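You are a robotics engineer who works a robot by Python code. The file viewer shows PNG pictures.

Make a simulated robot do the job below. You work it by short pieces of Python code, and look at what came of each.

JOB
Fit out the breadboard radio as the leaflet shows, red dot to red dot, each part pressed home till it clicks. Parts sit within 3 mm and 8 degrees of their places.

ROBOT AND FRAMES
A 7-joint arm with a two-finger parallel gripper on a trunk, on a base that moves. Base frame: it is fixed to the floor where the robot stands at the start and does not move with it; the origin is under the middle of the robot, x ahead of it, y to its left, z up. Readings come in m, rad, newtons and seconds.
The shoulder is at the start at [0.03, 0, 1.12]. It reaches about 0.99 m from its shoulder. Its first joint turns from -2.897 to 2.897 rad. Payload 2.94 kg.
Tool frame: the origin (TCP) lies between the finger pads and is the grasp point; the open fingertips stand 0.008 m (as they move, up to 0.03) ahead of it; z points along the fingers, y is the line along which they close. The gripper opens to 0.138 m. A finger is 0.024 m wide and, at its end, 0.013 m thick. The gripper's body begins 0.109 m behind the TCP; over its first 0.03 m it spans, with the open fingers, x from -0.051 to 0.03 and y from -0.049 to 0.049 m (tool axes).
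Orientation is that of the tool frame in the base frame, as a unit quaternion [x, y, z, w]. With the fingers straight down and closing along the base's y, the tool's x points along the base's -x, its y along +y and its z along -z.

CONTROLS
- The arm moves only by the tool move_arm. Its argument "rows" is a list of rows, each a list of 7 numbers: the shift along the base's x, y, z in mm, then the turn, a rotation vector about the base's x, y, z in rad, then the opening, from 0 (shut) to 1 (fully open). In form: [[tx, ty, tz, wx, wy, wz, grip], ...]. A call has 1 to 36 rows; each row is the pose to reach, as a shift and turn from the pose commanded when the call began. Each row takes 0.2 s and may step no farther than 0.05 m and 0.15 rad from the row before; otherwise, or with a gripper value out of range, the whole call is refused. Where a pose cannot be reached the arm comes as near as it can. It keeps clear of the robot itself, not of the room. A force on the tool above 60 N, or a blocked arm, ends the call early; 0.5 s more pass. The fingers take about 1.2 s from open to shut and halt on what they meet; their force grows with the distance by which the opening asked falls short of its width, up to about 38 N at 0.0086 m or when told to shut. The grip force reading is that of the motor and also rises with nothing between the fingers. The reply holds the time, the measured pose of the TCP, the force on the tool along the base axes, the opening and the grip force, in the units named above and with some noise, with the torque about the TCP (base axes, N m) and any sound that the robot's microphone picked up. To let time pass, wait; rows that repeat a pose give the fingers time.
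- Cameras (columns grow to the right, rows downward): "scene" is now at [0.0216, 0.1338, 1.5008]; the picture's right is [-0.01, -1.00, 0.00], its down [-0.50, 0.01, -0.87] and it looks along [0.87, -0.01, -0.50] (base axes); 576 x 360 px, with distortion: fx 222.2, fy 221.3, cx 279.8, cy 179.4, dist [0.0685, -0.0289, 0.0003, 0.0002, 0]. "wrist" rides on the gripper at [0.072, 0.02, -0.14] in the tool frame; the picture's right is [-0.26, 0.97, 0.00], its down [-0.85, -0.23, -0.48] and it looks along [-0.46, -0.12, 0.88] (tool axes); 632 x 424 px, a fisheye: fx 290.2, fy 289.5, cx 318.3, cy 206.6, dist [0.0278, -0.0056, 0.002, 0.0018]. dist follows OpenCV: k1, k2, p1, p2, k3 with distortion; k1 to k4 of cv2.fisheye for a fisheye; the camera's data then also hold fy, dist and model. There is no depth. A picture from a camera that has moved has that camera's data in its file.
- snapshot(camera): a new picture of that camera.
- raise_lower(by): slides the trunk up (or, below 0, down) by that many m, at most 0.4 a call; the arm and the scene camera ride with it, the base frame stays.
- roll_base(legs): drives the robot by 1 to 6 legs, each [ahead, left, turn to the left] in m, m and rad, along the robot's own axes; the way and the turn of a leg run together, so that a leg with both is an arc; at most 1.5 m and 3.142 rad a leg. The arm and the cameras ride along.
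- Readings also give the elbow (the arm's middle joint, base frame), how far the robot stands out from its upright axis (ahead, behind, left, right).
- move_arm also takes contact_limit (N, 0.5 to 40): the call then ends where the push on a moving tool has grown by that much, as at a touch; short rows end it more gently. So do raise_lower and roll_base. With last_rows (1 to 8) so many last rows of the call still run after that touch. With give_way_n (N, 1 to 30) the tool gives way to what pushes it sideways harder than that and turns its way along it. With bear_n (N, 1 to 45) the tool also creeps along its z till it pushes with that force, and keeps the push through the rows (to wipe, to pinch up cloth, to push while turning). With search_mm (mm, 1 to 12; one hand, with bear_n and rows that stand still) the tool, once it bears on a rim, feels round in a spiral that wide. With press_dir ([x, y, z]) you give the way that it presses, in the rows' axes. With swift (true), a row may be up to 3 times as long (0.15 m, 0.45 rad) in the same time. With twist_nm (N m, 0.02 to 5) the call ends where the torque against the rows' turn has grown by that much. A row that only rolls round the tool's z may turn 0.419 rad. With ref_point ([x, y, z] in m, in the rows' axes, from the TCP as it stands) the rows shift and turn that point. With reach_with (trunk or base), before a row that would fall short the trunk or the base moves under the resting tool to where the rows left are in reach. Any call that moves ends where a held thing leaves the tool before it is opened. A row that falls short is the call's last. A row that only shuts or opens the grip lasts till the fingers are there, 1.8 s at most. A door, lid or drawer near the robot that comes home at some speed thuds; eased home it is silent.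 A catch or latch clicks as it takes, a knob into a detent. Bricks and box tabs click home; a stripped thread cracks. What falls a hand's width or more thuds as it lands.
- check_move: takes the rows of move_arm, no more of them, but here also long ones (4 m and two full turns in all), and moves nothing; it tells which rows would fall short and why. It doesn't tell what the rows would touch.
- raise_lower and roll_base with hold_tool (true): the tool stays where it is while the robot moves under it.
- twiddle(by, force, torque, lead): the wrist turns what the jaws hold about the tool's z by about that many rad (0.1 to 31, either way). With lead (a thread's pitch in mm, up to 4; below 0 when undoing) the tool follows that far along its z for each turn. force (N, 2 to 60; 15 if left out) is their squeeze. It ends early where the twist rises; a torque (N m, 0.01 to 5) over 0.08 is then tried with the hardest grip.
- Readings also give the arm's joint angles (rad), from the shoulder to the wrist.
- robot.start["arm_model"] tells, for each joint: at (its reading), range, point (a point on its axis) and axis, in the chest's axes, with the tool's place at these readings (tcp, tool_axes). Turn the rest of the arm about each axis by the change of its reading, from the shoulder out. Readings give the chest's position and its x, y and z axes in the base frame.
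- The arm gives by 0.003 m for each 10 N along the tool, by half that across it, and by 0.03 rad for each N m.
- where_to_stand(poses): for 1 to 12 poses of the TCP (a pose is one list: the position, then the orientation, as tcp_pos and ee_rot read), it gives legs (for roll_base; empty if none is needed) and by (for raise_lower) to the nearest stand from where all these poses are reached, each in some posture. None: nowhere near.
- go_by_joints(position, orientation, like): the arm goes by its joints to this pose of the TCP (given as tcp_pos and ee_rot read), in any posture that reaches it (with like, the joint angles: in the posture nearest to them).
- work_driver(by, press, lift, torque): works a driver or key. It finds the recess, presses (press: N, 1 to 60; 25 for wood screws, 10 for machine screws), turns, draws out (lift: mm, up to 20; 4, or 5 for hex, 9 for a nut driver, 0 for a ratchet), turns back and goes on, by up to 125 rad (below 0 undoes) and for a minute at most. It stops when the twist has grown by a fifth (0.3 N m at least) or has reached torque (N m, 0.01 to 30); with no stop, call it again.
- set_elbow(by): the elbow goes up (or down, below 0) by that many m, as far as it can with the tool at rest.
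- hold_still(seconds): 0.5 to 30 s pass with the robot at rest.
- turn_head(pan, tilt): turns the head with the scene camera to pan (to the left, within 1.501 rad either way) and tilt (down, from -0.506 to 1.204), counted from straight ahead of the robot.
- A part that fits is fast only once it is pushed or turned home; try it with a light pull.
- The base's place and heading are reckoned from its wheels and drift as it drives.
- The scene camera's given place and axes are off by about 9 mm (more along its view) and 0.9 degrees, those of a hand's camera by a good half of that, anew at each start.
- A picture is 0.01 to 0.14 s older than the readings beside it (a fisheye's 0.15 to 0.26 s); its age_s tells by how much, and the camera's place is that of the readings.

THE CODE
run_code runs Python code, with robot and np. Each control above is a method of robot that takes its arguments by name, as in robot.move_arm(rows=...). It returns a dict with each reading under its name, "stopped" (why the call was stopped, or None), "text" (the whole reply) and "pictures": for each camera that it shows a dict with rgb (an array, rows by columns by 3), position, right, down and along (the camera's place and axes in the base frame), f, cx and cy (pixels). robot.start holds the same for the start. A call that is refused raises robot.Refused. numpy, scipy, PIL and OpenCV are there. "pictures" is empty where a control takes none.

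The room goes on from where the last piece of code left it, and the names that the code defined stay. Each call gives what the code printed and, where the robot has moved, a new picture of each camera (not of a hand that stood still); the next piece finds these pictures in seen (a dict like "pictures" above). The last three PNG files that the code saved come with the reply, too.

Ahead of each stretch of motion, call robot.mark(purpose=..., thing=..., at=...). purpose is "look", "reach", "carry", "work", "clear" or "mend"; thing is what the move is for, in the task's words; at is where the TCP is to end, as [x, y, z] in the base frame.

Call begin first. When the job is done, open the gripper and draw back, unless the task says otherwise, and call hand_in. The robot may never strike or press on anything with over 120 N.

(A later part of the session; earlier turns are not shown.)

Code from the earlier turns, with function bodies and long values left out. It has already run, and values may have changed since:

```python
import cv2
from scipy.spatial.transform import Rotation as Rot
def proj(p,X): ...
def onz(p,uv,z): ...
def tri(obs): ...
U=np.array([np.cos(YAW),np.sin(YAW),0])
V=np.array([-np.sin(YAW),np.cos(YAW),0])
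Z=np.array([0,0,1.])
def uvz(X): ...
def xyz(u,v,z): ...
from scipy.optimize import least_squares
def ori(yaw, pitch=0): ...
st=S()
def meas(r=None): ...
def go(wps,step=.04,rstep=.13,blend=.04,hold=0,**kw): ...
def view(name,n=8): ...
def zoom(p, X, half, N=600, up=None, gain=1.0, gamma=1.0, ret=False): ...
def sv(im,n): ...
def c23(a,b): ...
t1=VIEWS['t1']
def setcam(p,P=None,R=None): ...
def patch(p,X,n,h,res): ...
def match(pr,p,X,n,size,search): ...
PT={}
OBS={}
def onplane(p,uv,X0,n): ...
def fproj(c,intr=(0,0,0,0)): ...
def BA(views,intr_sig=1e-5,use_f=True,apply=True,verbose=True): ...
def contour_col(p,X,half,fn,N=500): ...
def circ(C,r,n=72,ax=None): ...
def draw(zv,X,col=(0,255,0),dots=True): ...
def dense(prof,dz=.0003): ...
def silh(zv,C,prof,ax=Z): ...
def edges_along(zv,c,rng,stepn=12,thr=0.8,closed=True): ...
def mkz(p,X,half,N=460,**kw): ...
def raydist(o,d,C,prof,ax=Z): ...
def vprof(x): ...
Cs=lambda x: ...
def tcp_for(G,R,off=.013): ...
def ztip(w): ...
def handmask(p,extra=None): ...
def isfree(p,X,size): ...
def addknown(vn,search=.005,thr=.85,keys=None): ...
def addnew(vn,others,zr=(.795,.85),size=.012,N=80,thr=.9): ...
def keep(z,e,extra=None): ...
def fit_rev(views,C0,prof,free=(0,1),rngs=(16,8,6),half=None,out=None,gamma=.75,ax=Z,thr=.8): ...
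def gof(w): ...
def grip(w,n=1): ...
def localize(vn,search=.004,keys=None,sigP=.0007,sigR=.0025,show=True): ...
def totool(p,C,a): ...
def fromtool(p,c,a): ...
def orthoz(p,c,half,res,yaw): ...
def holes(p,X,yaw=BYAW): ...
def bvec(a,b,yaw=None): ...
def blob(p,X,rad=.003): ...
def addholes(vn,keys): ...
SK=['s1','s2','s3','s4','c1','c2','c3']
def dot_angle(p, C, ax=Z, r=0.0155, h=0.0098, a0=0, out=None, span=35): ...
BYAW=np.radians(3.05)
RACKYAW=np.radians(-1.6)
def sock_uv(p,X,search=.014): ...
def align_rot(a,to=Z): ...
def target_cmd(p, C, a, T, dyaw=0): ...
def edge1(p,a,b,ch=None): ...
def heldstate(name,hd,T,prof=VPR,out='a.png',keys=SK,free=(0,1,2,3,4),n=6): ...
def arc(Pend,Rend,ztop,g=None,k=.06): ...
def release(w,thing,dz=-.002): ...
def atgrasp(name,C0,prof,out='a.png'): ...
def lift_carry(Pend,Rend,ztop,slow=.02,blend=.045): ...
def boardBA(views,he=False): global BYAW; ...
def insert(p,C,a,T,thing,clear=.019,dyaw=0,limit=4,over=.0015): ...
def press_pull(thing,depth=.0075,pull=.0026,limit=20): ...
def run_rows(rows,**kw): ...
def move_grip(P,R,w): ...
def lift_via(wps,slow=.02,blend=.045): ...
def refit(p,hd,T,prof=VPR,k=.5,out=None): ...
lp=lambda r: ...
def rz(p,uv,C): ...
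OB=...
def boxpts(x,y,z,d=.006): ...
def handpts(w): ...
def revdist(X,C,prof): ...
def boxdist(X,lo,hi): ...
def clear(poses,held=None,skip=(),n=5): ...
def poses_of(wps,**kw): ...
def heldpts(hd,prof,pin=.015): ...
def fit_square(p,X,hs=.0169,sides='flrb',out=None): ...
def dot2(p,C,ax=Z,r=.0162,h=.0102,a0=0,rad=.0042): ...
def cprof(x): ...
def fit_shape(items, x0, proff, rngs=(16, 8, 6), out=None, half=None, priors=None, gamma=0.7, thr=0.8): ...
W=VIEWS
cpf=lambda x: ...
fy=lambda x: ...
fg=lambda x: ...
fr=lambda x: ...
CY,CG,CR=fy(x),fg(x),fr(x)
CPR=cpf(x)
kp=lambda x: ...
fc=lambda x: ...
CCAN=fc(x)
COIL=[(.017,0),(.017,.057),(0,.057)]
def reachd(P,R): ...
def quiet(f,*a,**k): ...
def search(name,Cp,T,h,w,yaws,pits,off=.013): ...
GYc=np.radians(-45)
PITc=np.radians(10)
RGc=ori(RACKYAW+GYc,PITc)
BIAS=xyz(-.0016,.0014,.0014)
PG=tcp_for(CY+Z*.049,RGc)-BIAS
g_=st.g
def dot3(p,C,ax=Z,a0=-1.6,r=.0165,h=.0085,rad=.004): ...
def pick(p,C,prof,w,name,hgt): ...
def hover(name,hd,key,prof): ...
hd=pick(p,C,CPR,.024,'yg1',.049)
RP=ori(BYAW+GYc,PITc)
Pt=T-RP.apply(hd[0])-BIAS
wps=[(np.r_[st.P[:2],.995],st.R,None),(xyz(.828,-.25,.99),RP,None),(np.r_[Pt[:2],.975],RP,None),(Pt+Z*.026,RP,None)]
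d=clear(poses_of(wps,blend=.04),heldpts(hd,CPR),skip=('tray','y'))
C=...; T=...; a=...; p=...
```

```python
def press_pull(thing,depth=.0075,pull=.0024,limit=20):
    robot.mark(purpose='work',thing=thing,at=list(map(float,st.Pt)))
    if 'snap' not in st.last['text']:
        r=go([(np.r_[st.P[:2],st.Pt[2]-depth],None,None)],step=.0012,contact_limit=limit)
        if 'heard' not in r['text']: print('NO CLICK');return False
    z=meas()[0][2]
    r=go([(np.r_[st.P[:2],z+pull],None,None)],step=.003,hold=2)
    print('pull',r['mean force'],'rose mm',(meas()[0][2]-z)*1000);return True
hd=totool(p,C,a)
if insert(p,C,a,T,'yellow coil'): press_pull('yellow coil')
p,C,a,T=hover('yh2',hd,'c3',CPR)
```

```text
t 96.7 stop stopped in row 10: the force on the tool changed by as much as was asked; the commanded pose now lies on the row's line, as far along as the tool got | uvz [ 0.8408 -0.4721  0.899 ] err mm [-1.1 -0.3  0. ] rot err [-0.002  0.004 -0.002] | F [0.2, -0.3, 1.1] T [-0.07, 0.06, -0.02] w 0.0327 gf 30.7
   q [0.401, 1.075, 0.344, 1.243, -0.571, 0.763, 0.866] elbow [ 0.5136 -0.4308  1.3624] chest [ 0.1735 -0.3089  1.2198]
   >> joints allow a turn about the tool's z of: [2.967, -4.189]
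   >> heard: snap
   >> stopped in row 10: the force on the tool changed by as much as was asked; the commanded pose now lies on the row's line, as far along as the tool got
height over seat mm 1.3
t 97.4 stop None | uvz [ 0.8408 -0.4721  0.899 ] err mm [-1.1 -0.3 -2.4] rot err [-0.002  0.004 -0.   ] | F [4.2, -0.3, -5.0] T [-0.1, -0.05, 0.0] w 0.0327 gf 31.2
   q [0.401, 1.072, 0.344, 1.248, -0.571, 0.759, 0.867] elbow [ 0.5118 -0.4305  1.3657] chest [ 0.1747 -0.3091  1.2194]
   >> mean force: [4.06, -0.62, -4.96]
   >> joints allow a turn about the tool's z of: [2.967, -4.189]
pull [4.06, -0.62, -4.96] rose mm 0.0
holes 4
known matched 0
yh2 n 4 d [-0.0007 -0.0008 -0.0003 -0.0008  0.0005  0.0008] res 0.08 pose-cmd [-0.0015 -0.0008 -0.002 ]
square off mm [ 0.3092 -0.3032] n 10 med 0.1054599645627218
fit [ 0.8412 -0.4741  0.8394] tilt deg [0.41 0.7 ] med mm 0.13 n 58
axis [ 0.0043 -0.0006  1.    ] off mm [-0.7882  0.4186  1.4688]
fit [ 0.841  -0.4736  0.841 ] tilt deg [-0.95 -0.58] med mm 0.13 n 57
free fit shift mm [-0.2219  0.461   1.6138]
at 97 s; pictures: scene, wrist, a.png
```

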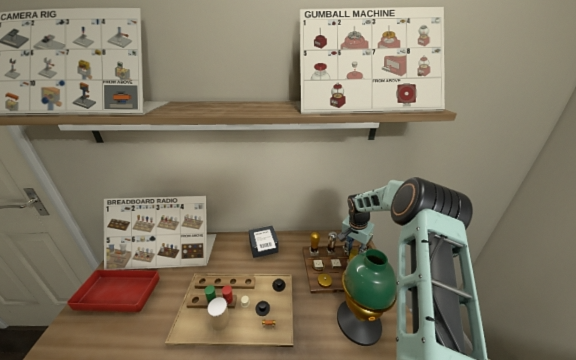

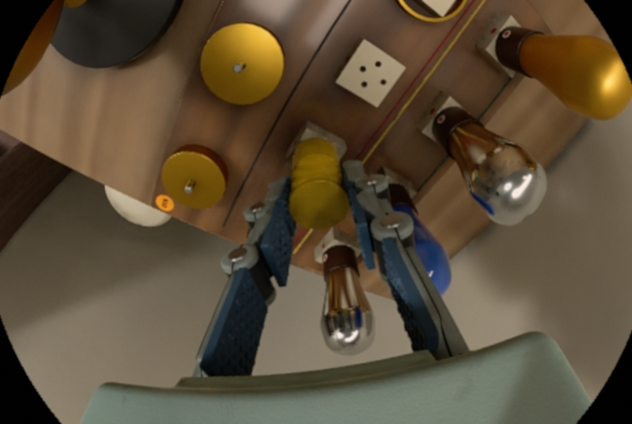

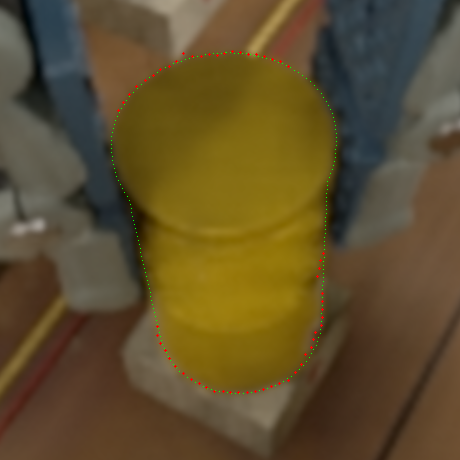

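```python
del OB['y'];OB['c3']=(PT['c3'],COIL)
search('g',CG,PT['c1'],.049,.046,(-25,-35,-45,-55),(10,))
og=OB.pop('g');OB['c1']=(PT['c1'],COIL)
search('r',CR,PT['c2'],.049,.046,(-25,-35,-45,-55),(10,))
OB['g']=og;del OB['c1']
```

```text
10 -25 0.605 0.587  can 2mm(finger,0), r 5mm(finger,0) |  s1 29mm(finger,2), s2 61mm(finger,2), shelf 77mm(wrist,3)
10 -35 0.613 0.591  can 2mm(finger,0), r 7mm(finger,0) |  s1 23mm(finger,2), s2 66mm(finger,2), shelf 77mm(wrist,3)
10 -45 0.622 0.596  can 4mm(finger,0), r 12mm(finger,0) |  s1 18mm(finger,0), s2 70mm(finger,2), shelf 77mm(wrist,3)
10 -55 0.631 0.602  can 5mm(finger,0), r 18mm(finger,0) |  s1 13mm(finger,0), s2 66mm(finger,2), shelf 77mm(wrist,3)
10 -25 0.565 0.596  can 19mm(finger,0), box 147mm(finger,0) |  c3 15mm(finger,0), c1 15mm(finger,0), s2 30mm(finger,2)
10 -35 0.573 0.598  can 13mm(finger,0), box 141mm(finger,0) |  c3 17mm(finger,0), c1 18mm(finger,0), s2 24mm(finger,2)
10 -45 0.581 0.603  can 8mm(finger,0), box 136mm(finger,0) |  s2 19mm(finger,2), c3 21mm(finger,0), c1 22mm(finger,0)
10 -55 0.590 0.609  can 2mm(finger,0), box 132mm(finger,0) |  s2 13mm(finger,0), c3 26mm(finger,0), c1 29mm(finger,0)
at 97 s; pictures: none, as the robot has not moved
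```

```python
search('r',CR,PT['c2'],.049,.044,(-30,-35,-40,-45),(10,))
o_=OB.pop('r');OB['c2']=(PT['c2'],COIL)
search('g',CG,PT['c1'],.049,.044,(-10,0,10,20),(10,))
OB['r']=o_;del OB['c2']
```

```text
10 -30 0.569 0.597  g 6mm(finger,0), can 16mm(finger,0) |  c3 16mm(finger,1), s2 27mm(finger,2), s1 43mm(finger,0)
10 -35 0.573 0.598  g 7mm(finger,0), can 13mm(finger,0) |  c3 17mm(finger,1), s2 24mm(finger,2), s1 44mm(finger,0)
10 -40 0.577 0.600  g 8mm(finger,0), can 11mm(finger,0) |  c3 19mm(finger,1), s2 21mm(finger,2), s1 45mm(finger,0)
10 -45 0.581 0.603  can 8mm(finger,0), g 11mm(finger,0) |  s2 19mm(finger,2), c3 21mm(finger,1), s1 44mm(finger,0)
10 -10 0.594 0.584  can 9mm(finger,0), box 164mm(finger,0) |  c2 21mm(finger,0), s1 36mm(finger,2), s2 53mm(finger,2)
10 0 0.587 0.584  can 15mm(finger,0), box 159mm(finger,0) |  c2 20mm(finger,0), s1 40mm(finger,2), s2 48mm(finger,0)
10 10 0.582 0.585  can 22mm(finger,0), box 155mm(finger,0) |  c2 18mm(finger,0), s1 39mm(finger,2), lamp 39mm(cam,0)
10 20 0.578 0.588  can 27mm(finger,0), box 152mm(finger,0) |  c2 16mm(finger,0), lamp 31mm(cam,0), s1 35mm(finger,2)
at 97 s; pictures: none, as the robot has not moved
```

```python
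BIAS=xyz(-.0005,.0005,0)
GYc=np.radians(-42);RGc=ori(RACKYAW+GYc,PITc)
PG=tcp_for(CR+Z*.049,RGc)-xyz(.0003,.0012,0)
def leave_and_reach(wrel,thing_old,wps_fn,thing,skip,dz=-.002,blend=.04,minc=.005):
    g_=st.g;st.g=gof(wrel);wps=wps_fn()
    d=clear(poses_of(wps,blend=blend),skip=skip);st.g=g_
    if d<minc: return False
    release(wrel,thing_old,dz=dz)
    robot.mark(purpose='reach',thing=thing,at=list(map(float,wps[-1][0])))
    go(wps,blend=blend);return True
if leave_and_reach(.046,'yellow coil',lambda:[(np.r_[st.P[:2],.965],st.R,st.g),(xyz(.828,-.25,.965),None,None),(np.r_[PG[:2],.97],RGc,gof(.045)),(PG,RGc,None)],'red coil',('tray','c3','r')):
    p,C=atgrasp('rg0',CR,CPR);sv(dot3(p,C),'b.png')
```

```text
clear: g 10mm(finger,43), can 10mm(finger,43), s3 18mm(finger,2), s2 21mm(finger,7), s1 21mm(finger,12)
t 98.1 stop None | uvz [ 0.8406 -0.4709  0.9006] err mm [-1.4  1.   1.2] rot err [-0.002  0.004 -0.   ] | F [0.1, 0.3, 0.8] T [-0.01, 0.01, -0.01] w 0.0456 gf 0.1
   q [0.4, 1.072, 0.344, 1.244, -0.569, 0.763, 0.867] elbow [ 0.5118 -0.4305  1.3638] chest [ 0.1739 -0.3084  1.2206]
   >> mean force: [0.15, 0.26, 0.01]
   >> joints allow a turn about the tool's z of: [2.967, -4.189]
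t 102.2 stop None | uvz [0.6847 0.018  0.8877] err mm [-1.4  0.5 -0.7] rot err [-0.005  0.003  0.002] | F [0.7, -0.5, -0.5] T [-0.03, -0.04, 0.01] w 0.0456 gf 0.1
   q [-0.49, 0.995, 0.298, 1.445, -0.606, 0.794, 1.848] elbow [ 0.4824 -0.1516  1.3879] chest [ 0.1739 -0.3084  1.2206]
   >> joints allow a turn about the tool's z of: [2.094, -5.061]
known matched 5
rg0 n 5 d [-0.0008 -0.0007  0.0011 -0.0027 -0.0007 -0.0008] res 0.19 pose-cmd [-0.0018 -0.0005  0.0008]
fit [0.6882 0.0168 0.8266] tilt deg [0. 0.] med mm 0.29 n 101
in tool (array([0.008 , 0.0031, 0.0622]), array([-0.1731, -0.008 , -0.9849]))
at 102 s; pictures: scene, wrist, a.png, b.png
```

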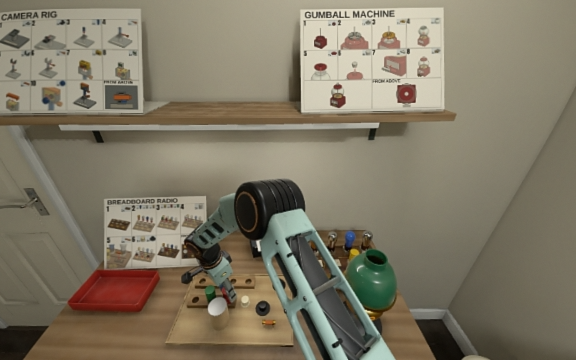

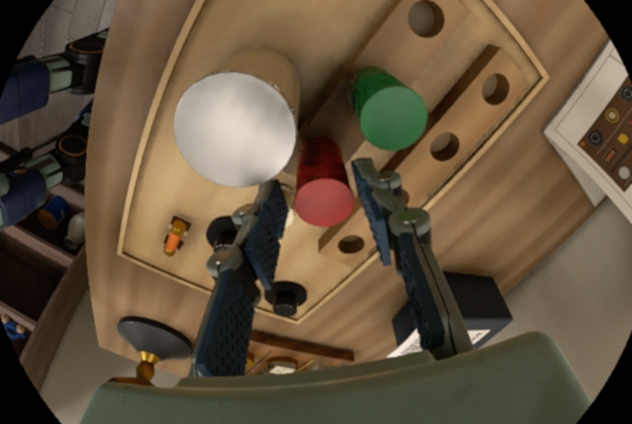

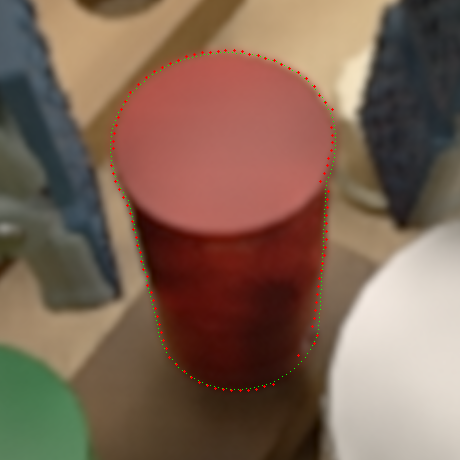

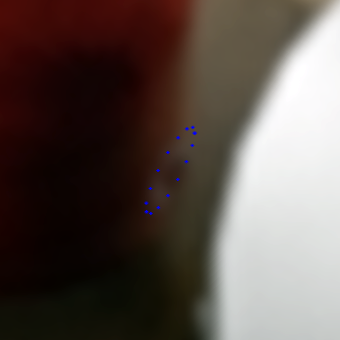

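```python
hd=pick(p,C,CPR,.024,'rg1',.049)
RP=ori(BYAW+GYc,PITc);T=PT['c2'];Pt=T-RP.apply(hd[0])-xyz(-.001,0,0)
wps=[(np.r_[st.P[:2],.97],st.R,None),(xyz(.828,-.25,.975),RP,None),(np.r_[Pt[:2],.97],RP,None),(Pt+Z*.026,RP,None)]
d=clear(poses_of(wps,blend=.04),heldpts(hd,CPR),skip=('tray','r'))
if d>.008:
    robot.mark(purpose='carry',thing='red coil',at=list(map(float,Pt)))
    r=lift_via(wps,blend=.04)
    p,C,a,T=hover('rh1',hd,'c2',CPR)
```

```text
t 103.3 stop None | uvz [0.6857 0.0193 0.8882] err mm [-2.2 -0.  -0.2] rot err [-0.002  0.01  -0.   ] | F [0.4, -0.1, 0.9] T [0.0, -0.02, 0.04] w 0.0327 gf 30.9
   q [-0.485, 0.997, 0.302, 1.44, -0.604, 0.789, 1.845] elbow [ 0.4812 -0.1577  1.3895] chest [ 0.174  -0.3083  1.2205]
   >> mean force: [0.01, -0.43, 0.02]
   >> joints allow a turn about the tool's z of: [2.094, -5.061]
known matched 6
rg1 n 6 d [-0.0004 -0.      0.0006 -0.0011 -0.0009  0.001 ] res 0.25 pose-cmd [-0.0012  0.      0.0003]
fit [0.6886 0.0171 0.8266] tilt deg [0. 0.] med mm 0.25 n 53
held (array([ 0.0074, -0.0006,  0.0618]), array([-0.1655,  0.0027, -0.9862]))
clear: can 12mm(finger,0), g 17mm(finger,0), s2 24mm(finger,37), c3 27mm(finger,38), board 27mm(held,38)
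t 107.4 stop None | uvz [ 0.8345 -0.4018  0.9275] err mm [-2.1 -0.4  1.5] rot err [-0.002  0.006 -0.   ] | F [-0.1, 0.1, 0.7] T [-0.01, 0.02, -0.01] w 0.0327 gf 30.6
   q [0.311, 0.986, 0.354, 1.339, -0.562, 0.777, 0.932] elbow [ 0.5094 -0.398   1.3928] chest [ 0.1737 -0.3083  1.2207]
   >> joints allow a turn about the tool's z of: [2.967, -4.189]
holes 4
known matched 0
rh1 n 4 d [-0.0009 -0.0008 -0.0003 -0.0011  0.0009  0.001 ] res 0.06 pose-cmd [-0.0023 -0.0003  0.0004]
square off mm [0.227  0.0389] n 38 med 0.10771126905630202
fit [ 0.8356 -0.4042  0.8643] tilt deg [-0.03  0.55] med mm 0.11 n 56
axis [0.0068 0.0077 0.9999] off mm [-2.4868 -0.267  26.3609]
fit [ 0.8353 -0.4037  0.8661] tilt deg [-0.94 -0.61] med mm 0.11 n 55
free fit shift mm [-0.3706  0.4824  1.7628]
at 107 s; pictures: scene, wrist, b.png, a.png
```

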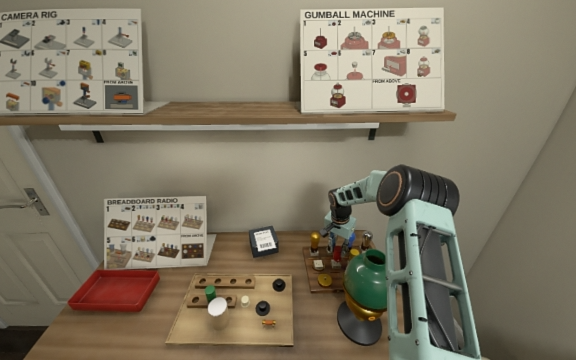

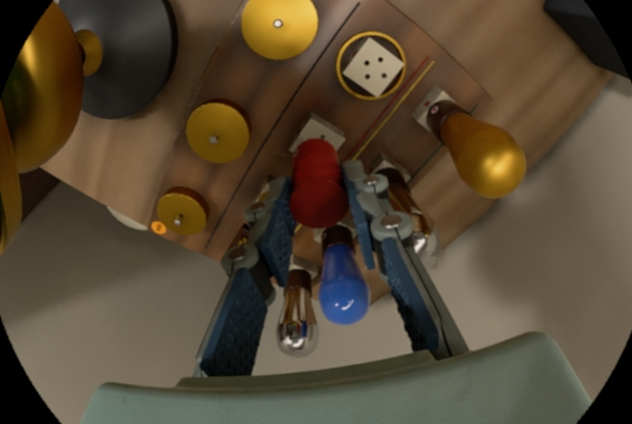

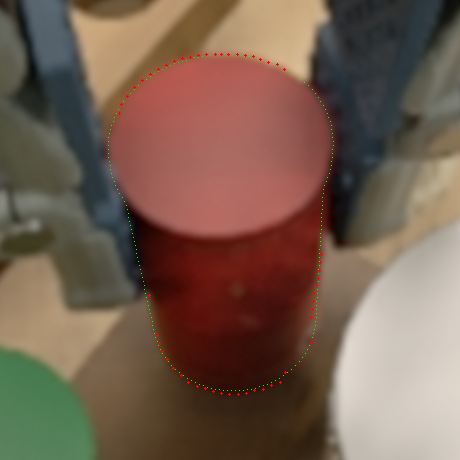

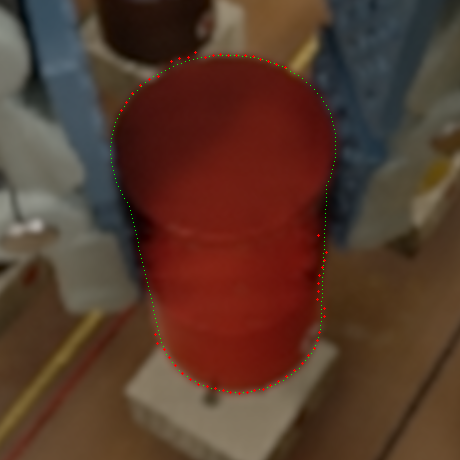

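```python
hd=totool(p,C,a)
if insert(p,C,a,T,'red coil'): press_pull('red coil',pull=.002)
p,C,a,T=hover('rh2',hd,'c2',CPR)
```

```text
t 110.3 stop stopped in row 11: the force on the tool changed by as much as was asked; the commanded pose now lies on the row's line, as far along as the tool got | uvz [ 0.8363 -0.4025  0.9009] err mm [-2.3 -0.9 -0. ] rot err [ 0.     0.007 -0.001] | F [0.3, -0.5, 0.1] T [-0.05, -0.02, -0.06] w 0.0327 gf 30.4
   q [0.305, 1.033, 0.339, 1.325, -0.565, 0.733, 0.935] elbow [ 0.5172 -0.4005  1.3749] chest [ 0.1739 -0.3084  1.2206]
   >> joints allow a turn about the tool's z of: [2.967, -4.189]
   >> heard: snap
   >> stopped in row 11: the force on the tool changed by as much as was asked; the commanded pose now lies on the row's line, as far along as the tool got
height over seat mm 1.2
t 111.0 stop None | uvz [ 0.8363 -0.4025  0.9009] err mm [-2.3 -0.9 -2. ] rot err [ 0.     0.007 -0.001] | F [2.2, -2.5, -4.8] T [-0.07, -0.05, 0.01] w 0.0327 gf 30.9
   q [0.304, 1.031, 0.337, 1.326, -0.565, 0.733, 0.937] elbow [ 0.5172 -0.4005  1.3749] chest [ 0.1744 -0.3086  1.2206]
   >> mean force: [1.39, -1.63, -4.28]
   >> joints allow a turn about the tool's z of: [2.967, -4.189]
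pull [1.39, -1.63, -4.28] rose mm 0.0
holes 4
known matched 0
rh2 n 4 d [-0.0011 -0.0008 -0.0004 -0.0009  0.0007  0.0012] res 0.07 pose-cmd [-0.0024 -0.0006 -0.002 ]
square off mm [0.2 0. ] n 4 med 0.05000000031661102
fit [ 0.8376 -0.4042  0.8388] tilt deg [-0.03  0.66] med mm 0.14 n 58
axis [ 0.0064 -0.0011  1.    ] off mm [-0.4887 -0.2312  0.8472]
fit [ 0.837  -0.4034  0.8419] tilt deg [-1.7 -1.2] med mm 0.12 n 58
free fit shift mm [-0.6545  0.8243  3.113 ]
at 111 s; pictures: scene, wrist, a.png
```

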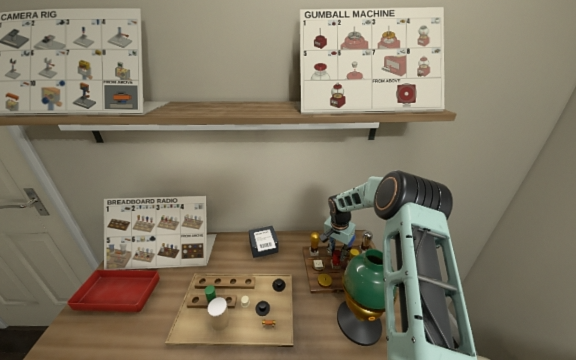

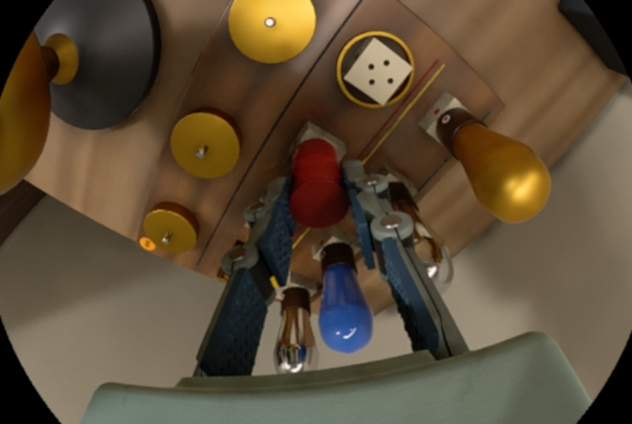

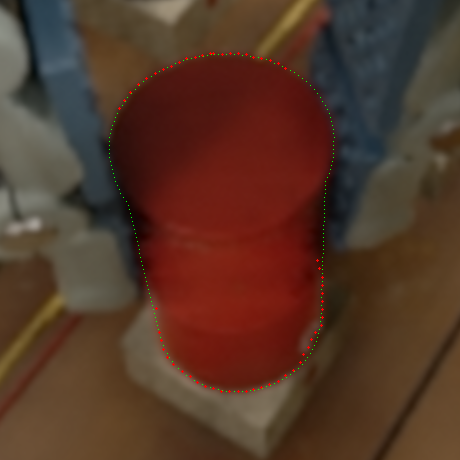

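```python
del OB['r'];OB['c2']=(PT['c2'],COIL)
GYc=0.0;RGc=ori(RACKYAW+GYc,PITc)
PG=tcp_for(CG+Z*.049,RGc)-xyz(-.0015,0,0)
if leave_and_reach(.046,'red coil',lambda:[(np.r_[st.P[:2],.965],st.R,st.g),(xyz(.822,-.27,.965),st.R,None),(np.r_[PG[:2],.97],RGc,gof(.047)),(PG,RGc,None)],'green coil',('tray','c2','g')):
    p,C=atgrasp('ng0',CG,CPR);sv(dot3(p,C),'b.png')
```

```text
clear: can 16mm(finger,42), s2 17mm(finger,2), c3 19mm(finger,0), s1 24mm(finger,7), board 58mm(finger,0)
t 111.7 stop None | uvz [ 0.8371 -0.401   0.9028] err mm [-1.5  0.6  1.9] rot err [-0.002  0.005  0.001] | F [0.1, 0.7, 0.1] T [0.0, 0.03, -0.01] w 0.0459 gf 0.1
   q [0.302, 1.03, 0.337, 1.325, -0.565, 0.735, 0.937] elbow [ 0.5195 -0.3976  1.3764] chest [ 0.1739 -0.3084  1.2207]
   >> mean force: [0.01, -0.21, 0.09]
   >> joints allow a turn about the tool's z of: [2.967, -4.189]
t 115.6 stop None | uvz [0.6873 0.0775 0.888 ] err mm [-1.8  0.  -0.4] rot err [-0.009  0.004 -0.008] | F [-1.2, 0.6, 0.1] T [-0.01, 0.01, 0.02] w 0.0459 gf 0.0
   q [-0.473, 1.045, 0.422, 1.386, -0.728, 0.756, 1.239] elbow [ 0.4908 -0.1501  1.3723] chest [ 0.1736 -0.3086  1.2205]
   >> joints allow a turn about the tool's z of: [2.793, -4.363]
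known matched 27
ng0 n 27 d [-0.0005 -0.0003  0.0005  0.0025 -0.     -0.0016] res 0.09 pose-cmd [-0.0019  0.0001  0.0003]
fit [0.689  0.0776 0.8266] tilt deg [0. 0.] med mm 0.14 n 96
in tool (array([0.0086, 0.0003, 0.0616]), array([-0.1678, -0.0043, -0.9858]))
at 116 s; pictures: scene, wrist, a.png, b.png
```

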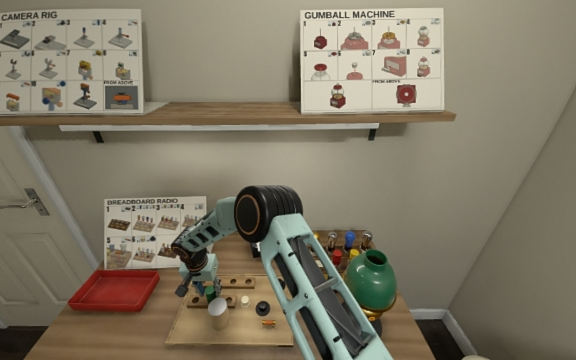

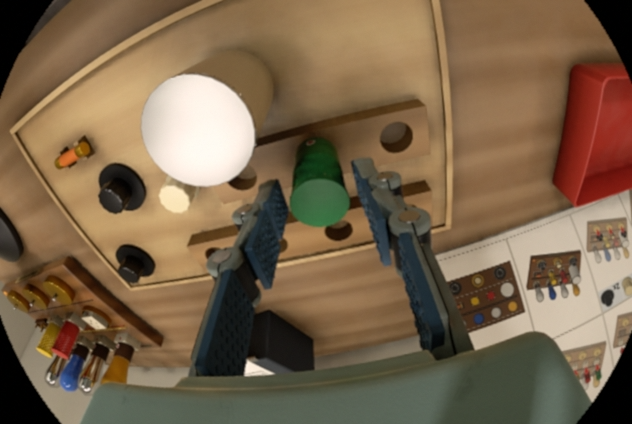

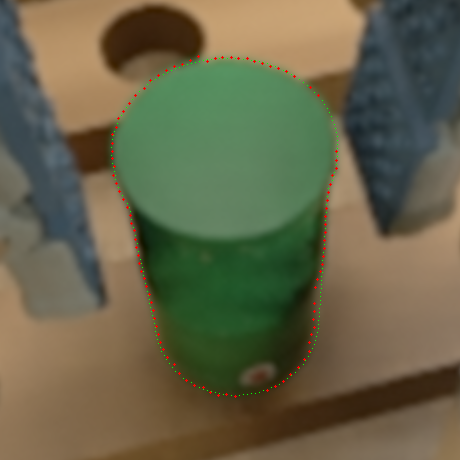

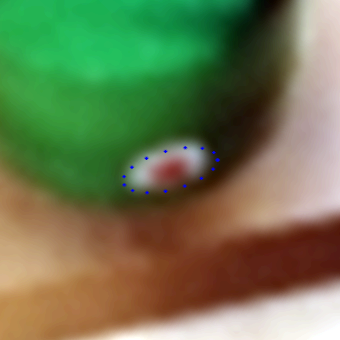

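```python
hd=pick(p,C,CPR,.024,'ng1',.049)
RP=ori(BYAW+GYc,PITc);T=PT['c1'];Pt=T-RP.apply(hd[0])-xyz(-.002,0,0)
wps=[(np.r_[st.P[:2],.985],st.R,None),(np.r_[Pt[:2],.975],RP,None),(Pt+Z*.026,RP,None)]
d=clear(poses_of(wps,blend=.04),heldpts(hd,CPR),skip=('tray','g'))
if d>.008:
    robot.mark(purpose='carry',thing='green coil',at=list(map(float,Pt)))
    r=lift_via(wps,blend=.04)
    p,C,a,T=hover('nh1',hd,'c1',CPR)
```

```text
t 116.3 stop None | uvz [0.6875 0.0775 0.8881] err mm [-1.6  0.  -0.3] rot err [-0.008  0.004  0.004] | F [-0.1, 0.0, 0.6] T [-0.01, 0.04, 0.02] w 0.0333 gf 30.6
   q [-0.471, 1.045, 0.424, 1.388, -0.73, 0.754, 1.232] elbow [ 0.4928 -0.1513  1.3746] chest [ 0.1737 -0.3086  1.2205]
   >> mean force: [-0.01, 0.06, 0.2]
   >> joints allow a turn about the tool's z of: [2.793, -4.363]
known matched 29
ng1 n 29 d [-0.0009 -0.0002  0.0009  0.0009  0.0004 -0.001 ] res 0.08 pose-cmd [-0.0021  0.0004  0.0009]
fit [0.6903 0.0774 0.8266] tilt deg [0. 0.] med mm 0.39 n 56
held (array([ 0.0072, -0.0001,  0.0624]), array([-0.1669, -0.0041, -0.986 ]))
clear: can 20mm(finger,0), board 27mm(held,37), c2 33mm(finger,37), s1 34mm(held,37), s2 53mm(finger,36)
t 120.3 stop None | uvz [ 0.8305 -0.3274  0.9268] err mm [-1.7  1.6  0.2] rot err [-0.006  0.001 -0.001] | F [0.3, -0.2, 0.4] T [0.0, -0.03, 0.0] w 0.0333 gf 30.9
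   q [0.358, 0.986, 0.529, 1.428, -0.658, 0.723, 0.34] elbow [ 0.5046 -0.4074  1.3945] chest [ 0.1737 -0.3086  1.2201]
   >> joints allow a turn about the tool's z of: [3.665, -3.665]
holes 0
square off mm [1.0482 0.8748] n 48 med 0.07746232569092089
fit [ 0.834  -0.3285  0.8635] tilt deg [-0.15  1.42] med mm 0.13 n 61
axis [0.0082 0.0036 1.    ] off mm [-0.8475 -0.5636 25.5626]
fit [ 0.8342 -0.3285  0.8629] tilt deg [-0.05  1.23] med mm 0.13 n 59
free fit shift mm [ 0.2121 -0.0404 -0.647 ]
at 120 s; pictures: scene, wrist, b.png, a.png
```

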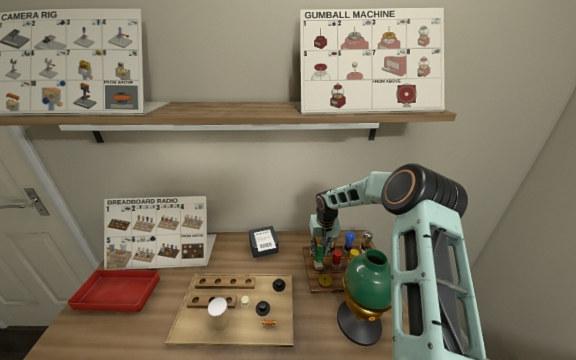

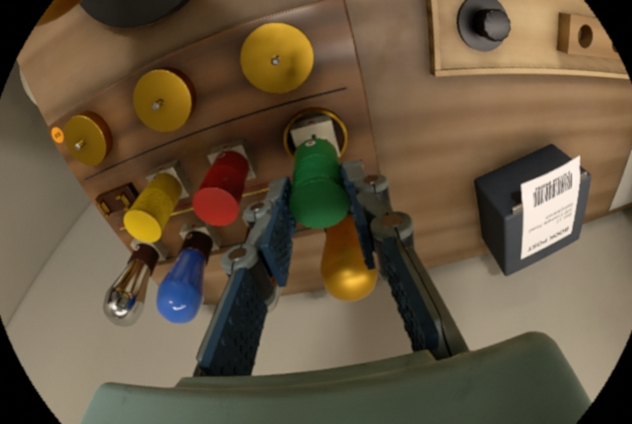

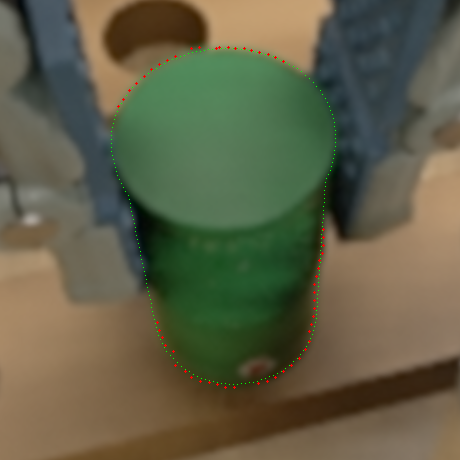

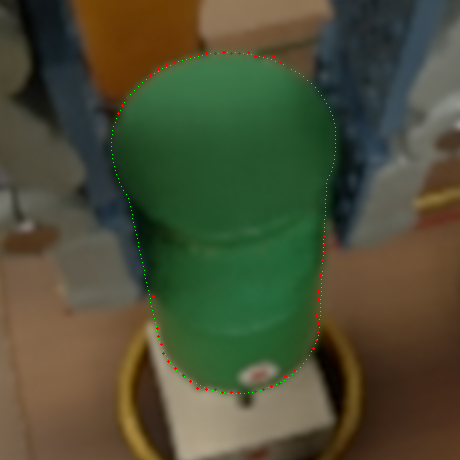

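```python
hd=totool(p,C,a)
if insert(p,C,a,T,'green coil'): press_pull('green coil',pull=.002)
p,C,a,T=hover('nh2',hd,'c1',CPR)
sv(np.hstack([zoom(W[k],PT['c1']-Z*.008,.04,460,up=Z+U*.2,gamma=.7) for k in('gh1','rh2','nh2')]),'b.png')
sv(np.hstack([zoom(W[k],CCAN+Z*.04,.06,350,up=Z,gamma=.8) for k in('yg0','rg0','ng0','tg0')]),'c.png')
```

```text
t 123.3 stop stopped in row 11: the force on the tool changed by as much as was asked; the commanded pose now lies on the row's line, as far along as the tool got | uvz [ 0.8322 -0.3281  0.902 ] err mm [-0.3  0.5 -0. ] rot err [-0.007  0.002 -0.002] | F [0.1, 1.0, -0.6] T [-0.13, -0.05, -0.01] w 0.0333 gf 30.9
   q [0.36, 1.031, 0.525, 1.422, -0.695, 0.682, 0.361] elbow [ 0.5138 -0.4079  1.3781] chest [ 0.1728 -0.3093  1.2206]
   >> joints allow a turn about the tool's z of: [3.665, -3.665]
   >> heard: snap
   >> stopped in row 11: the force on the tool changed by as much as was asked; the commanded pose now lies on the row's line, as far along as the tool got
height over seat mm 0.9
t 123.9 stop None | uvz [ 0.8321 -0.3282  0.902 ] err mm [-0.3  0.4 -2. ] rot err [-0.005  0.002 -0.002] | F [2.9, 2.3, -6.5] T [-0.05, -0.14, 0.0] w 0.0333 gf 30.6
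   q [0.36, 1.028, 0.524, 1.429, -0.695, 0.679, 0.363] elbow [ 0.5124 -0.4073  1.3803] chest [ 0.1748 -0.3089  1.219 ]
   >> mean force: [2.8, 1.9, -5.5]
   >> joints allow a turn about the tool's z of: [3.665, -3.665]
pull [2.8, 1.9, -5.5] rose mm 0.0
holes 0
square off mm [1.7986 0.299 ] n 14 med 0.0613362045908846
fit [ 0.8347 -0.329   0.8398] tilt deg [-0.94  1.54] med mm 0.11 n 56
axis [0.0146 0.0067 0.9999] off mm [-0.9819 -0.5379  1.8334]
fit [ 0.8334 -0.3286  0.8437] tilt deg [-0.7  -2.29] med mm 0.08 n 55
free fit shift mm [-1.229   0.4315  3.9096]
at 124 s; pictures: scene, wrist, a.png, b.png, c.png
```

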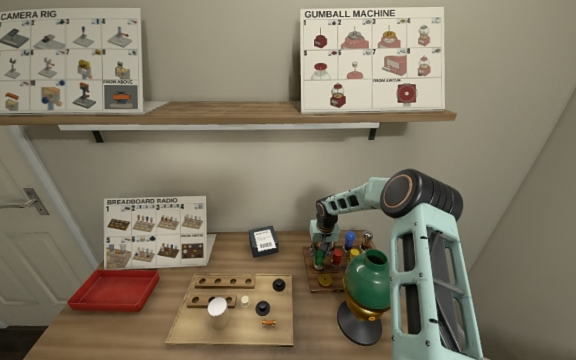

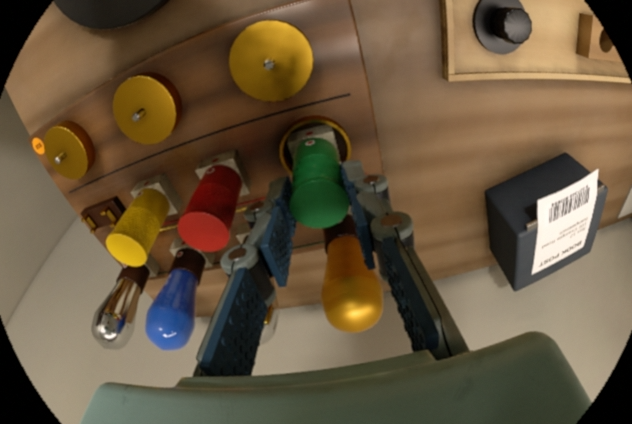

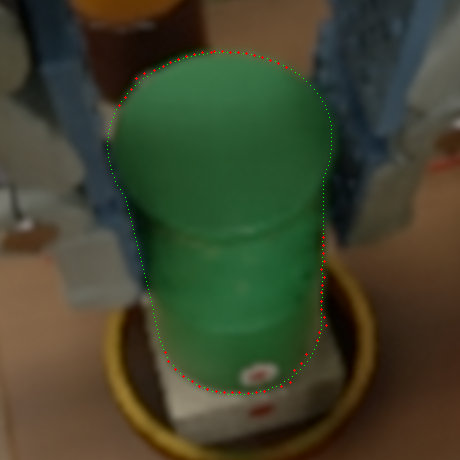

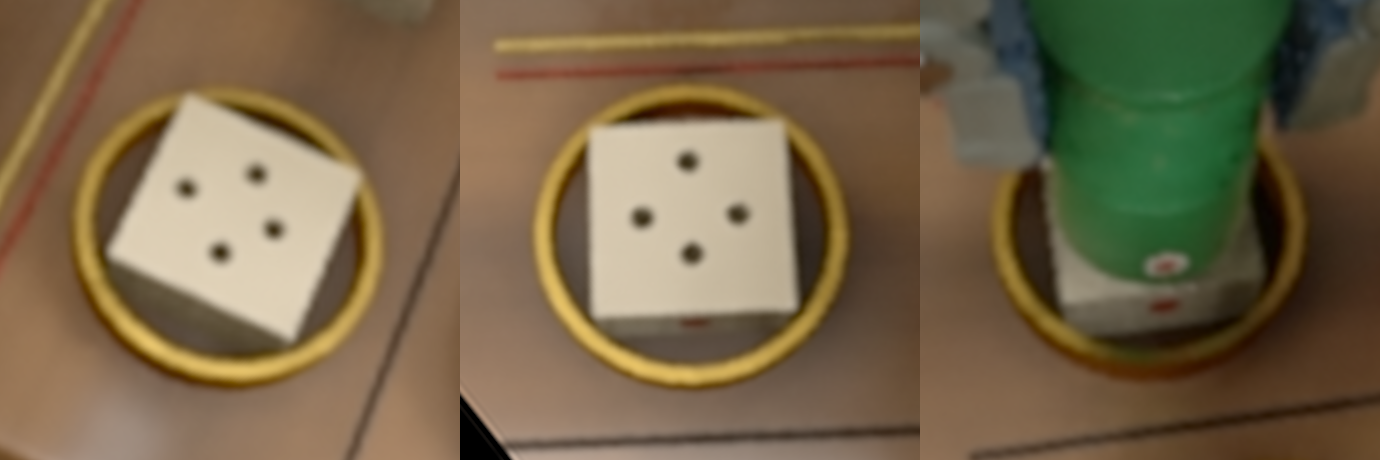

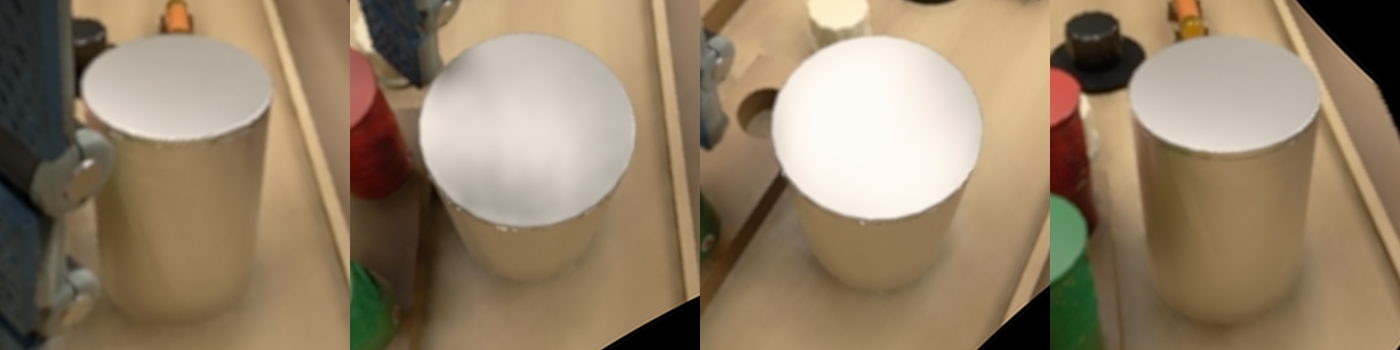

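```python
def fit_circle(views,C0,r0,rngs=(12,6,4),free=(0,1,2,3),out=None,arc=None,thr=.6,N=350,mg=1.35):
    x=np.r_[uvz(C0),r0];zs=[mkz(p,C0,r0*mg+.003,N,gamma=.7,up=Z+.2*U) for p in views]
    for rng in rngs:
        E=[]
        for z in zs:
            X=circ(xyz(*x[:3]),x[3],600)
            if arc:
                d=(z['position']-xyz(*x[:3]))*[1,1,0];d/=np.linalg.norm(d);a=np.arctan2(d@V,d@U)+np.radians(np.linspace(*arc,600))
                X=xyz(*x[:3])+x[3]*(np.cos(a)[:,None]*U+np.sin(a)[:,None]*V)
            E.append(keep(z,edges_along(z,proj(z,X),rng,8,thr,closed=not arc)))
        def f(y):
            xx=x.copy();xx[list(free)]=y
            return np.concatenate([(np.linalg.norm(np.atleast_2d(onz(z,e,xx[2]))-xyz(*xx[:3]),axis=1)-xx[3])/.0002 for z,e in zip(zs,E) if len(e)])
        r=least_squares(f,x[list(free)],loss='cauchy',x_scale=.001);x[list(free)]=r.x
    print('circle',x,'med',round(np.median(abs(r.fun))*.2,2),len(r.fun))
    if out:
        for z,e in zip(zs,E):
            draw(z,circ(xyz(*x[:3]),x[3],60),(0,255,255))
            for q in e: cv2.circle(z['rgb'],(int(q[0]),int(q[1])),1,(255,0,255),-1)
        ims=[z['rgb'] for z in zs];ims+=[0*ims[0]]*(-len(ims)%4)
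        sv(np.vstack([np.hstack(ims[i:i+4]) for i in range(0,len(ims),4)]),out)
    return xyz(*x[:3]),x[3]
CT,rT=fit_circle([W[k] for k in('t1','gg0','sg0','tg0','yg0','rg0','ng0')],CCAN+Z*.08,.029,out='a.png')
fit_circle([W[k] for k in('sg0','tg0','yg0','rg0','ng0')],np.r_[CT[:2],.809],rT,free=(2,),arc=(-60,60),thr=.15,rngs=(10,6,5),out='b.png')
RC,rr=fit_circle([W[k] for k in('gh1','gh2','rh1','rh2')],PT['c1']-Z*.008,.0275,arc=(100,260),out='c.png')
print(uvz(PT['c1']))
for nm,obs in dict(bBL=[('gh1',(373.5,82)),('gh2',(378,96)),('rh1',(492,99)),('rh2',(506,106)),('t2',c23(474,546)),('t3',c23(777,604))],wire=[('gh1',(206,22)),('gh2',(191.5,31)),('nh1',(344,89)),('nh2',(350,95)),('t2',c23(316,409))]).items():
    X,e=tri([(W[a],b) for a,b in obs]);print(nm,uvz(X),e)
```

```text
circle [0.6269 0.0338 0.8899 0.0294] med 0.28 418
circle [0.6269 0.0338 0.8065 0.0294] med 0.3 317
circle [ 0.8339 -0.3288  0.8309  0.0242] med 0.09 245
[ 0.8339 -0.3289  0.8379]
bBL [ 0.9414 -0.2733  0.8205] [array([-0.5,  0.8]), array([-0.2,  0.5]), array([ 0.4, -0.5]), array([-0.8, -0.9]), array([0.4, 0.2]), array([0.2, 0. ])]
wire [ 0.7977 -0.2961  0.8251] [array([0.1, 0.3]), array([0.2, 1. ]), array([ 1.2, -1.1]), array([-1. , -0.9]), array([0.4, 0.5])]
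at 124 s; pictures: a.png, b.png, c.png
```

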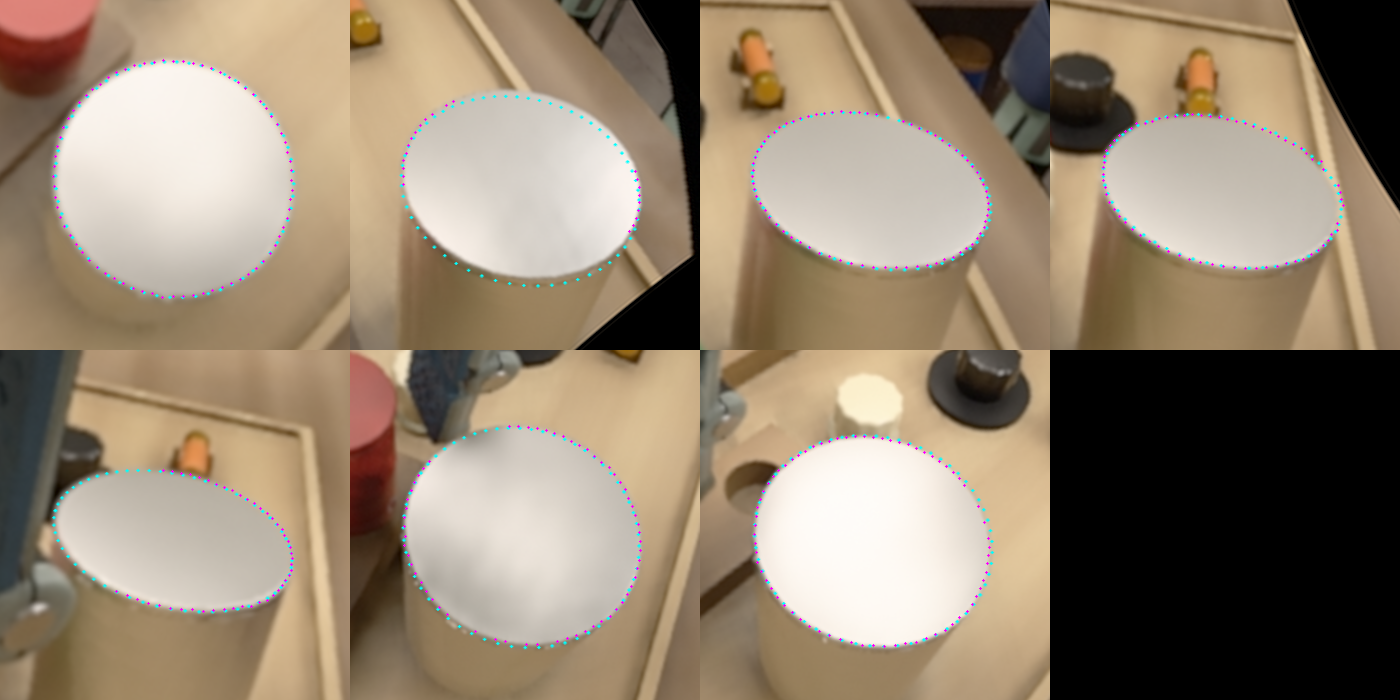

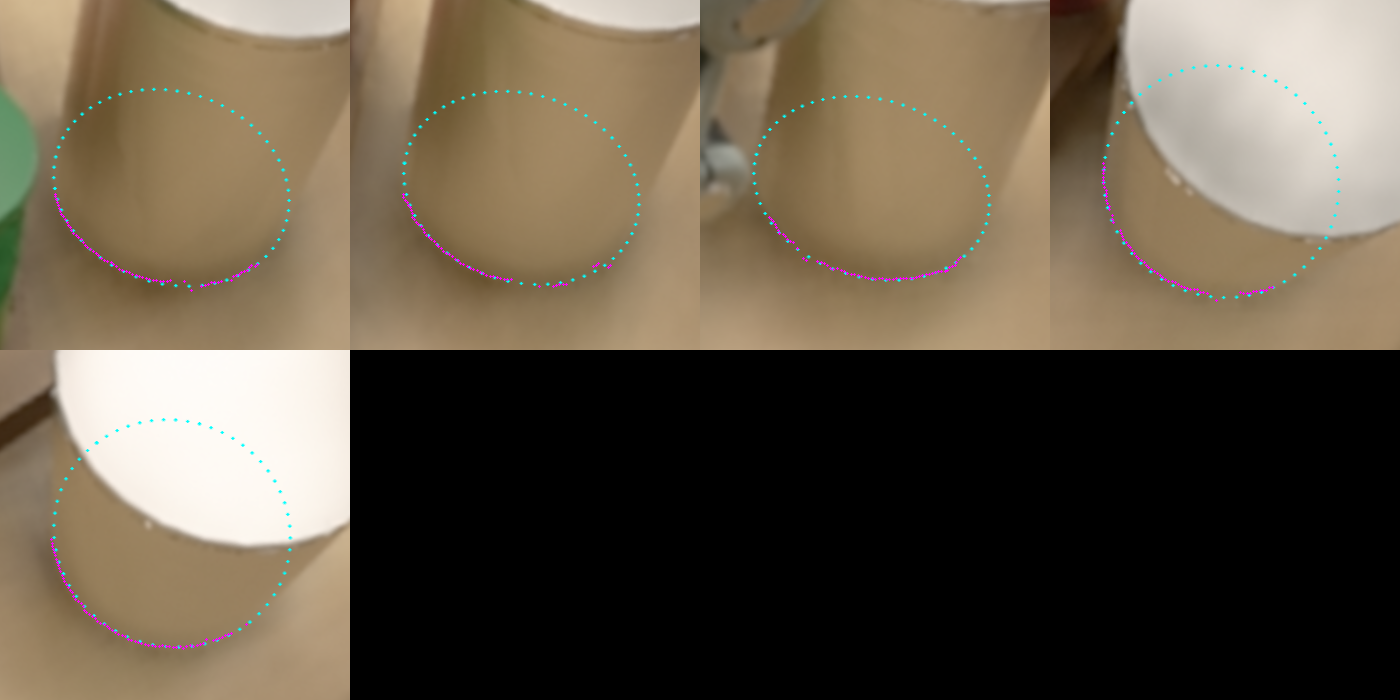

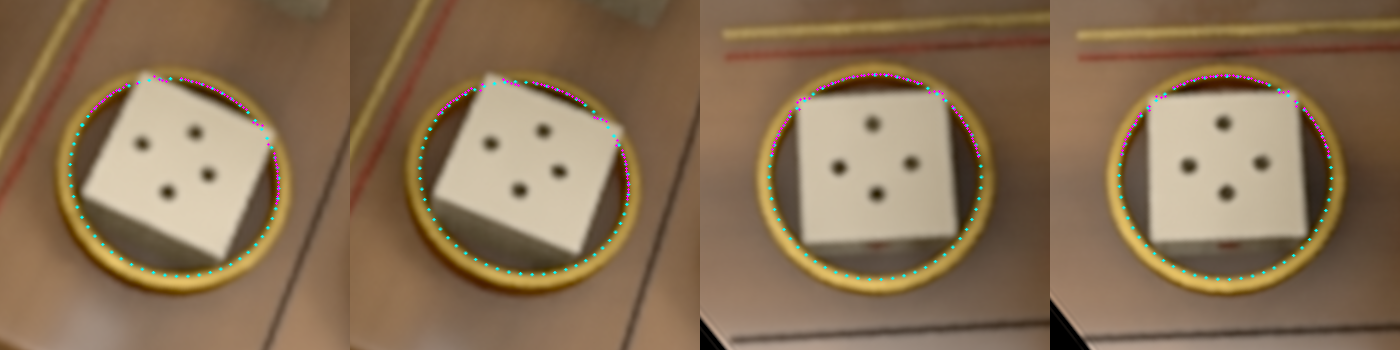

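```python
del OB['g'];OB['c1']=(PT['c1'],COIL)
CCAN=np.r_[CT[:2],.8068];CANP=[(.0293,0),(.0293,.083),(0,.08301)];OB['can']=(CCAN,CANP)
TCAN=np.r_[PT['c1'][:2],.822]
o_=OB.pop('c1');search('can',CCAN,TCAN,.073,.072,(0,-10,-20,-30),(5,10));OB['c1']=o_
```

```text
5 0 0.529 0.607  box 211mm(finger,0), shelf 216mm(wrist,2) |  c2 9mm(finger,0), s2 42mm(finger,0), s1 46mm(finger,1)
5 -10 0.532 0.607  shelf 215mm(wrist,2), box 218mm(finger,0) |  c2 8mm(finger,0), s1 40mm(finger,1), s2 50mm(finger,1)
5 -20 0.536 0.608  shelf 214mm(wrist,2), box 214mm(finger,0) |  c2 8mm(finger,0), s1 33mm(finger,1), s2 59mm(finger,1)
5 -30 0.540 0.609  box 206mm(finger,0), shelf 212mm(wrist,2) |  c2 12mm(finger,0), s1 27mm(finger,1), s2 65mm(finger,1)
10 0 0.512 0.583  box 210mm(finger,0), shelf 241mm(wrist,2) |  c2 9mm(finger,0), s2 42mm(finger,1), s1 45mm(finger,1)
10 -10 0.518 0.583  box 217mm(finger,0), shelf 240mm(wrist,2) |  c2 8mm(finger,0), s1 39mm(finger,1), s2 49mm(finger,1)
10 -20 0.525 0.585  box 213mm(finger,0), shelf 238mm(wrist,2) |  c2 8mm(finger,0), s1 32mm(finger,1), s2 58mm(finger,1)
10 -30 0.534 0.588  box 205mm(finger,0), shelf 234mm(wrist,2) |  c2 12mm(finger,0), s1 26mm(finger,1), s2 64mm(finger,1)
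at 124 s; pictures: none, as the robot has not moved
```

```python
KD={}
for k,vs_ in dict(k1=('gh1','gh2','rh1','rh2'),k2=('gh1','sh1','sh2','yh1','yh2','rh1','rh2'),k3=('h1','h3','sh2','yh1','yh2','rh2')).items():
    KD[k],rd=fit_circle([W[v] for v in vs_],np.r_[PT[k][:2],.833],.026,arc=(95,265),rngs=(20,8,5),out='b.png' if k=='k2' else None)
GYk=np.radians(-35);RGk=ori(GYk,PITc)
PG=tcp_for(CCAN+Z*.073,RGk)-xyz(-.0018,0,0.0005)
if leave_and_reach(.046,'green coil',lambda:[(np.r_[st.P[:2],.965],st.R,st.g),(np.r_[PG[:2],.97],RGk,gof(.075)),(PG,RGk,None)],'can',('tray','c1','can')):
    p=setcam(view('kg0',6));localize('kg0');Ct,_=fit_circle([p],CT,rT,free=(0,1),out='a.png');C=Ct-Z*.083;print(totool(p,C,Z))
```

```text
circle [ 0.7603 -0.3427  0.836   0.0269] med 0.11 261
circle [ 0.7656 -0.4433  0.8356  0.0269] med 0.18 518
circle [ 0.7708 -0.544   0.8352  0.0268] med 0.23 418
clear: c2 23mm(finger,0), s1 39mm(finger,2), s2 47mm(finger,2), lamp 56mm(cam,0), board 58mm(finger,0)
t 124.6 stop None | uvz [ 0.8303 -0.3285  0.9028] err mm [-2.2  0.1  0.8] rot err [-0.007  0.002 -0.002] | F [0.6, -0.4, -0.8] T [0.01, -0.01, -0.01] w 0.0455 gf 0.0
   q [0.36, 1.026, 0.524, 1.429, -0.695, 0.681, 0.363] elbow [ 0.5138 -0.4093  1.3798] chest [ 0.1748 -0.3093  1.2207]
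   >> mean force: [0.14, 0.47, 0.43]
   >> joints allow a turn about the tool's z of: [3.665, -3.665]
t 128.2 stop None | uvz [0.6274 0.0355 0.8912] err mm [ 0.5  0.5 -0.9] rot err [ 0.002  0.01  -0.   ] | F [-0.4, 0.0, -0.3] T [0.0, -0.02, -0.02] w 0.0748 gf 0.0
   q [-0.572, 0.908, 0.283, 1.623, -0.627, 0.693, 1.85] elbow [ 0.4551 -0.1426  1.4138] chest [ 0.1734 -0.3092  1.2197]
   >> joints allow a turn about the tool's z of: [2.269, -5.236]
known matched 10
kg0 n 10 d [-0.0007 -0.0002 -0.0004 -0.001  -0.     -0.0007] res 0.12 pose-cmd [-0.0006  0.0009 -0.0012]
circle [0.6272 0.0322 0.8899 0.0294] med 0.11 65
(array([ 0.0109, -0.0026,  0.0833]), array([-0.1655, -0.0004, -0.9862]))
at 128 s; pictures: scene, wrist, b.png, a.png
```

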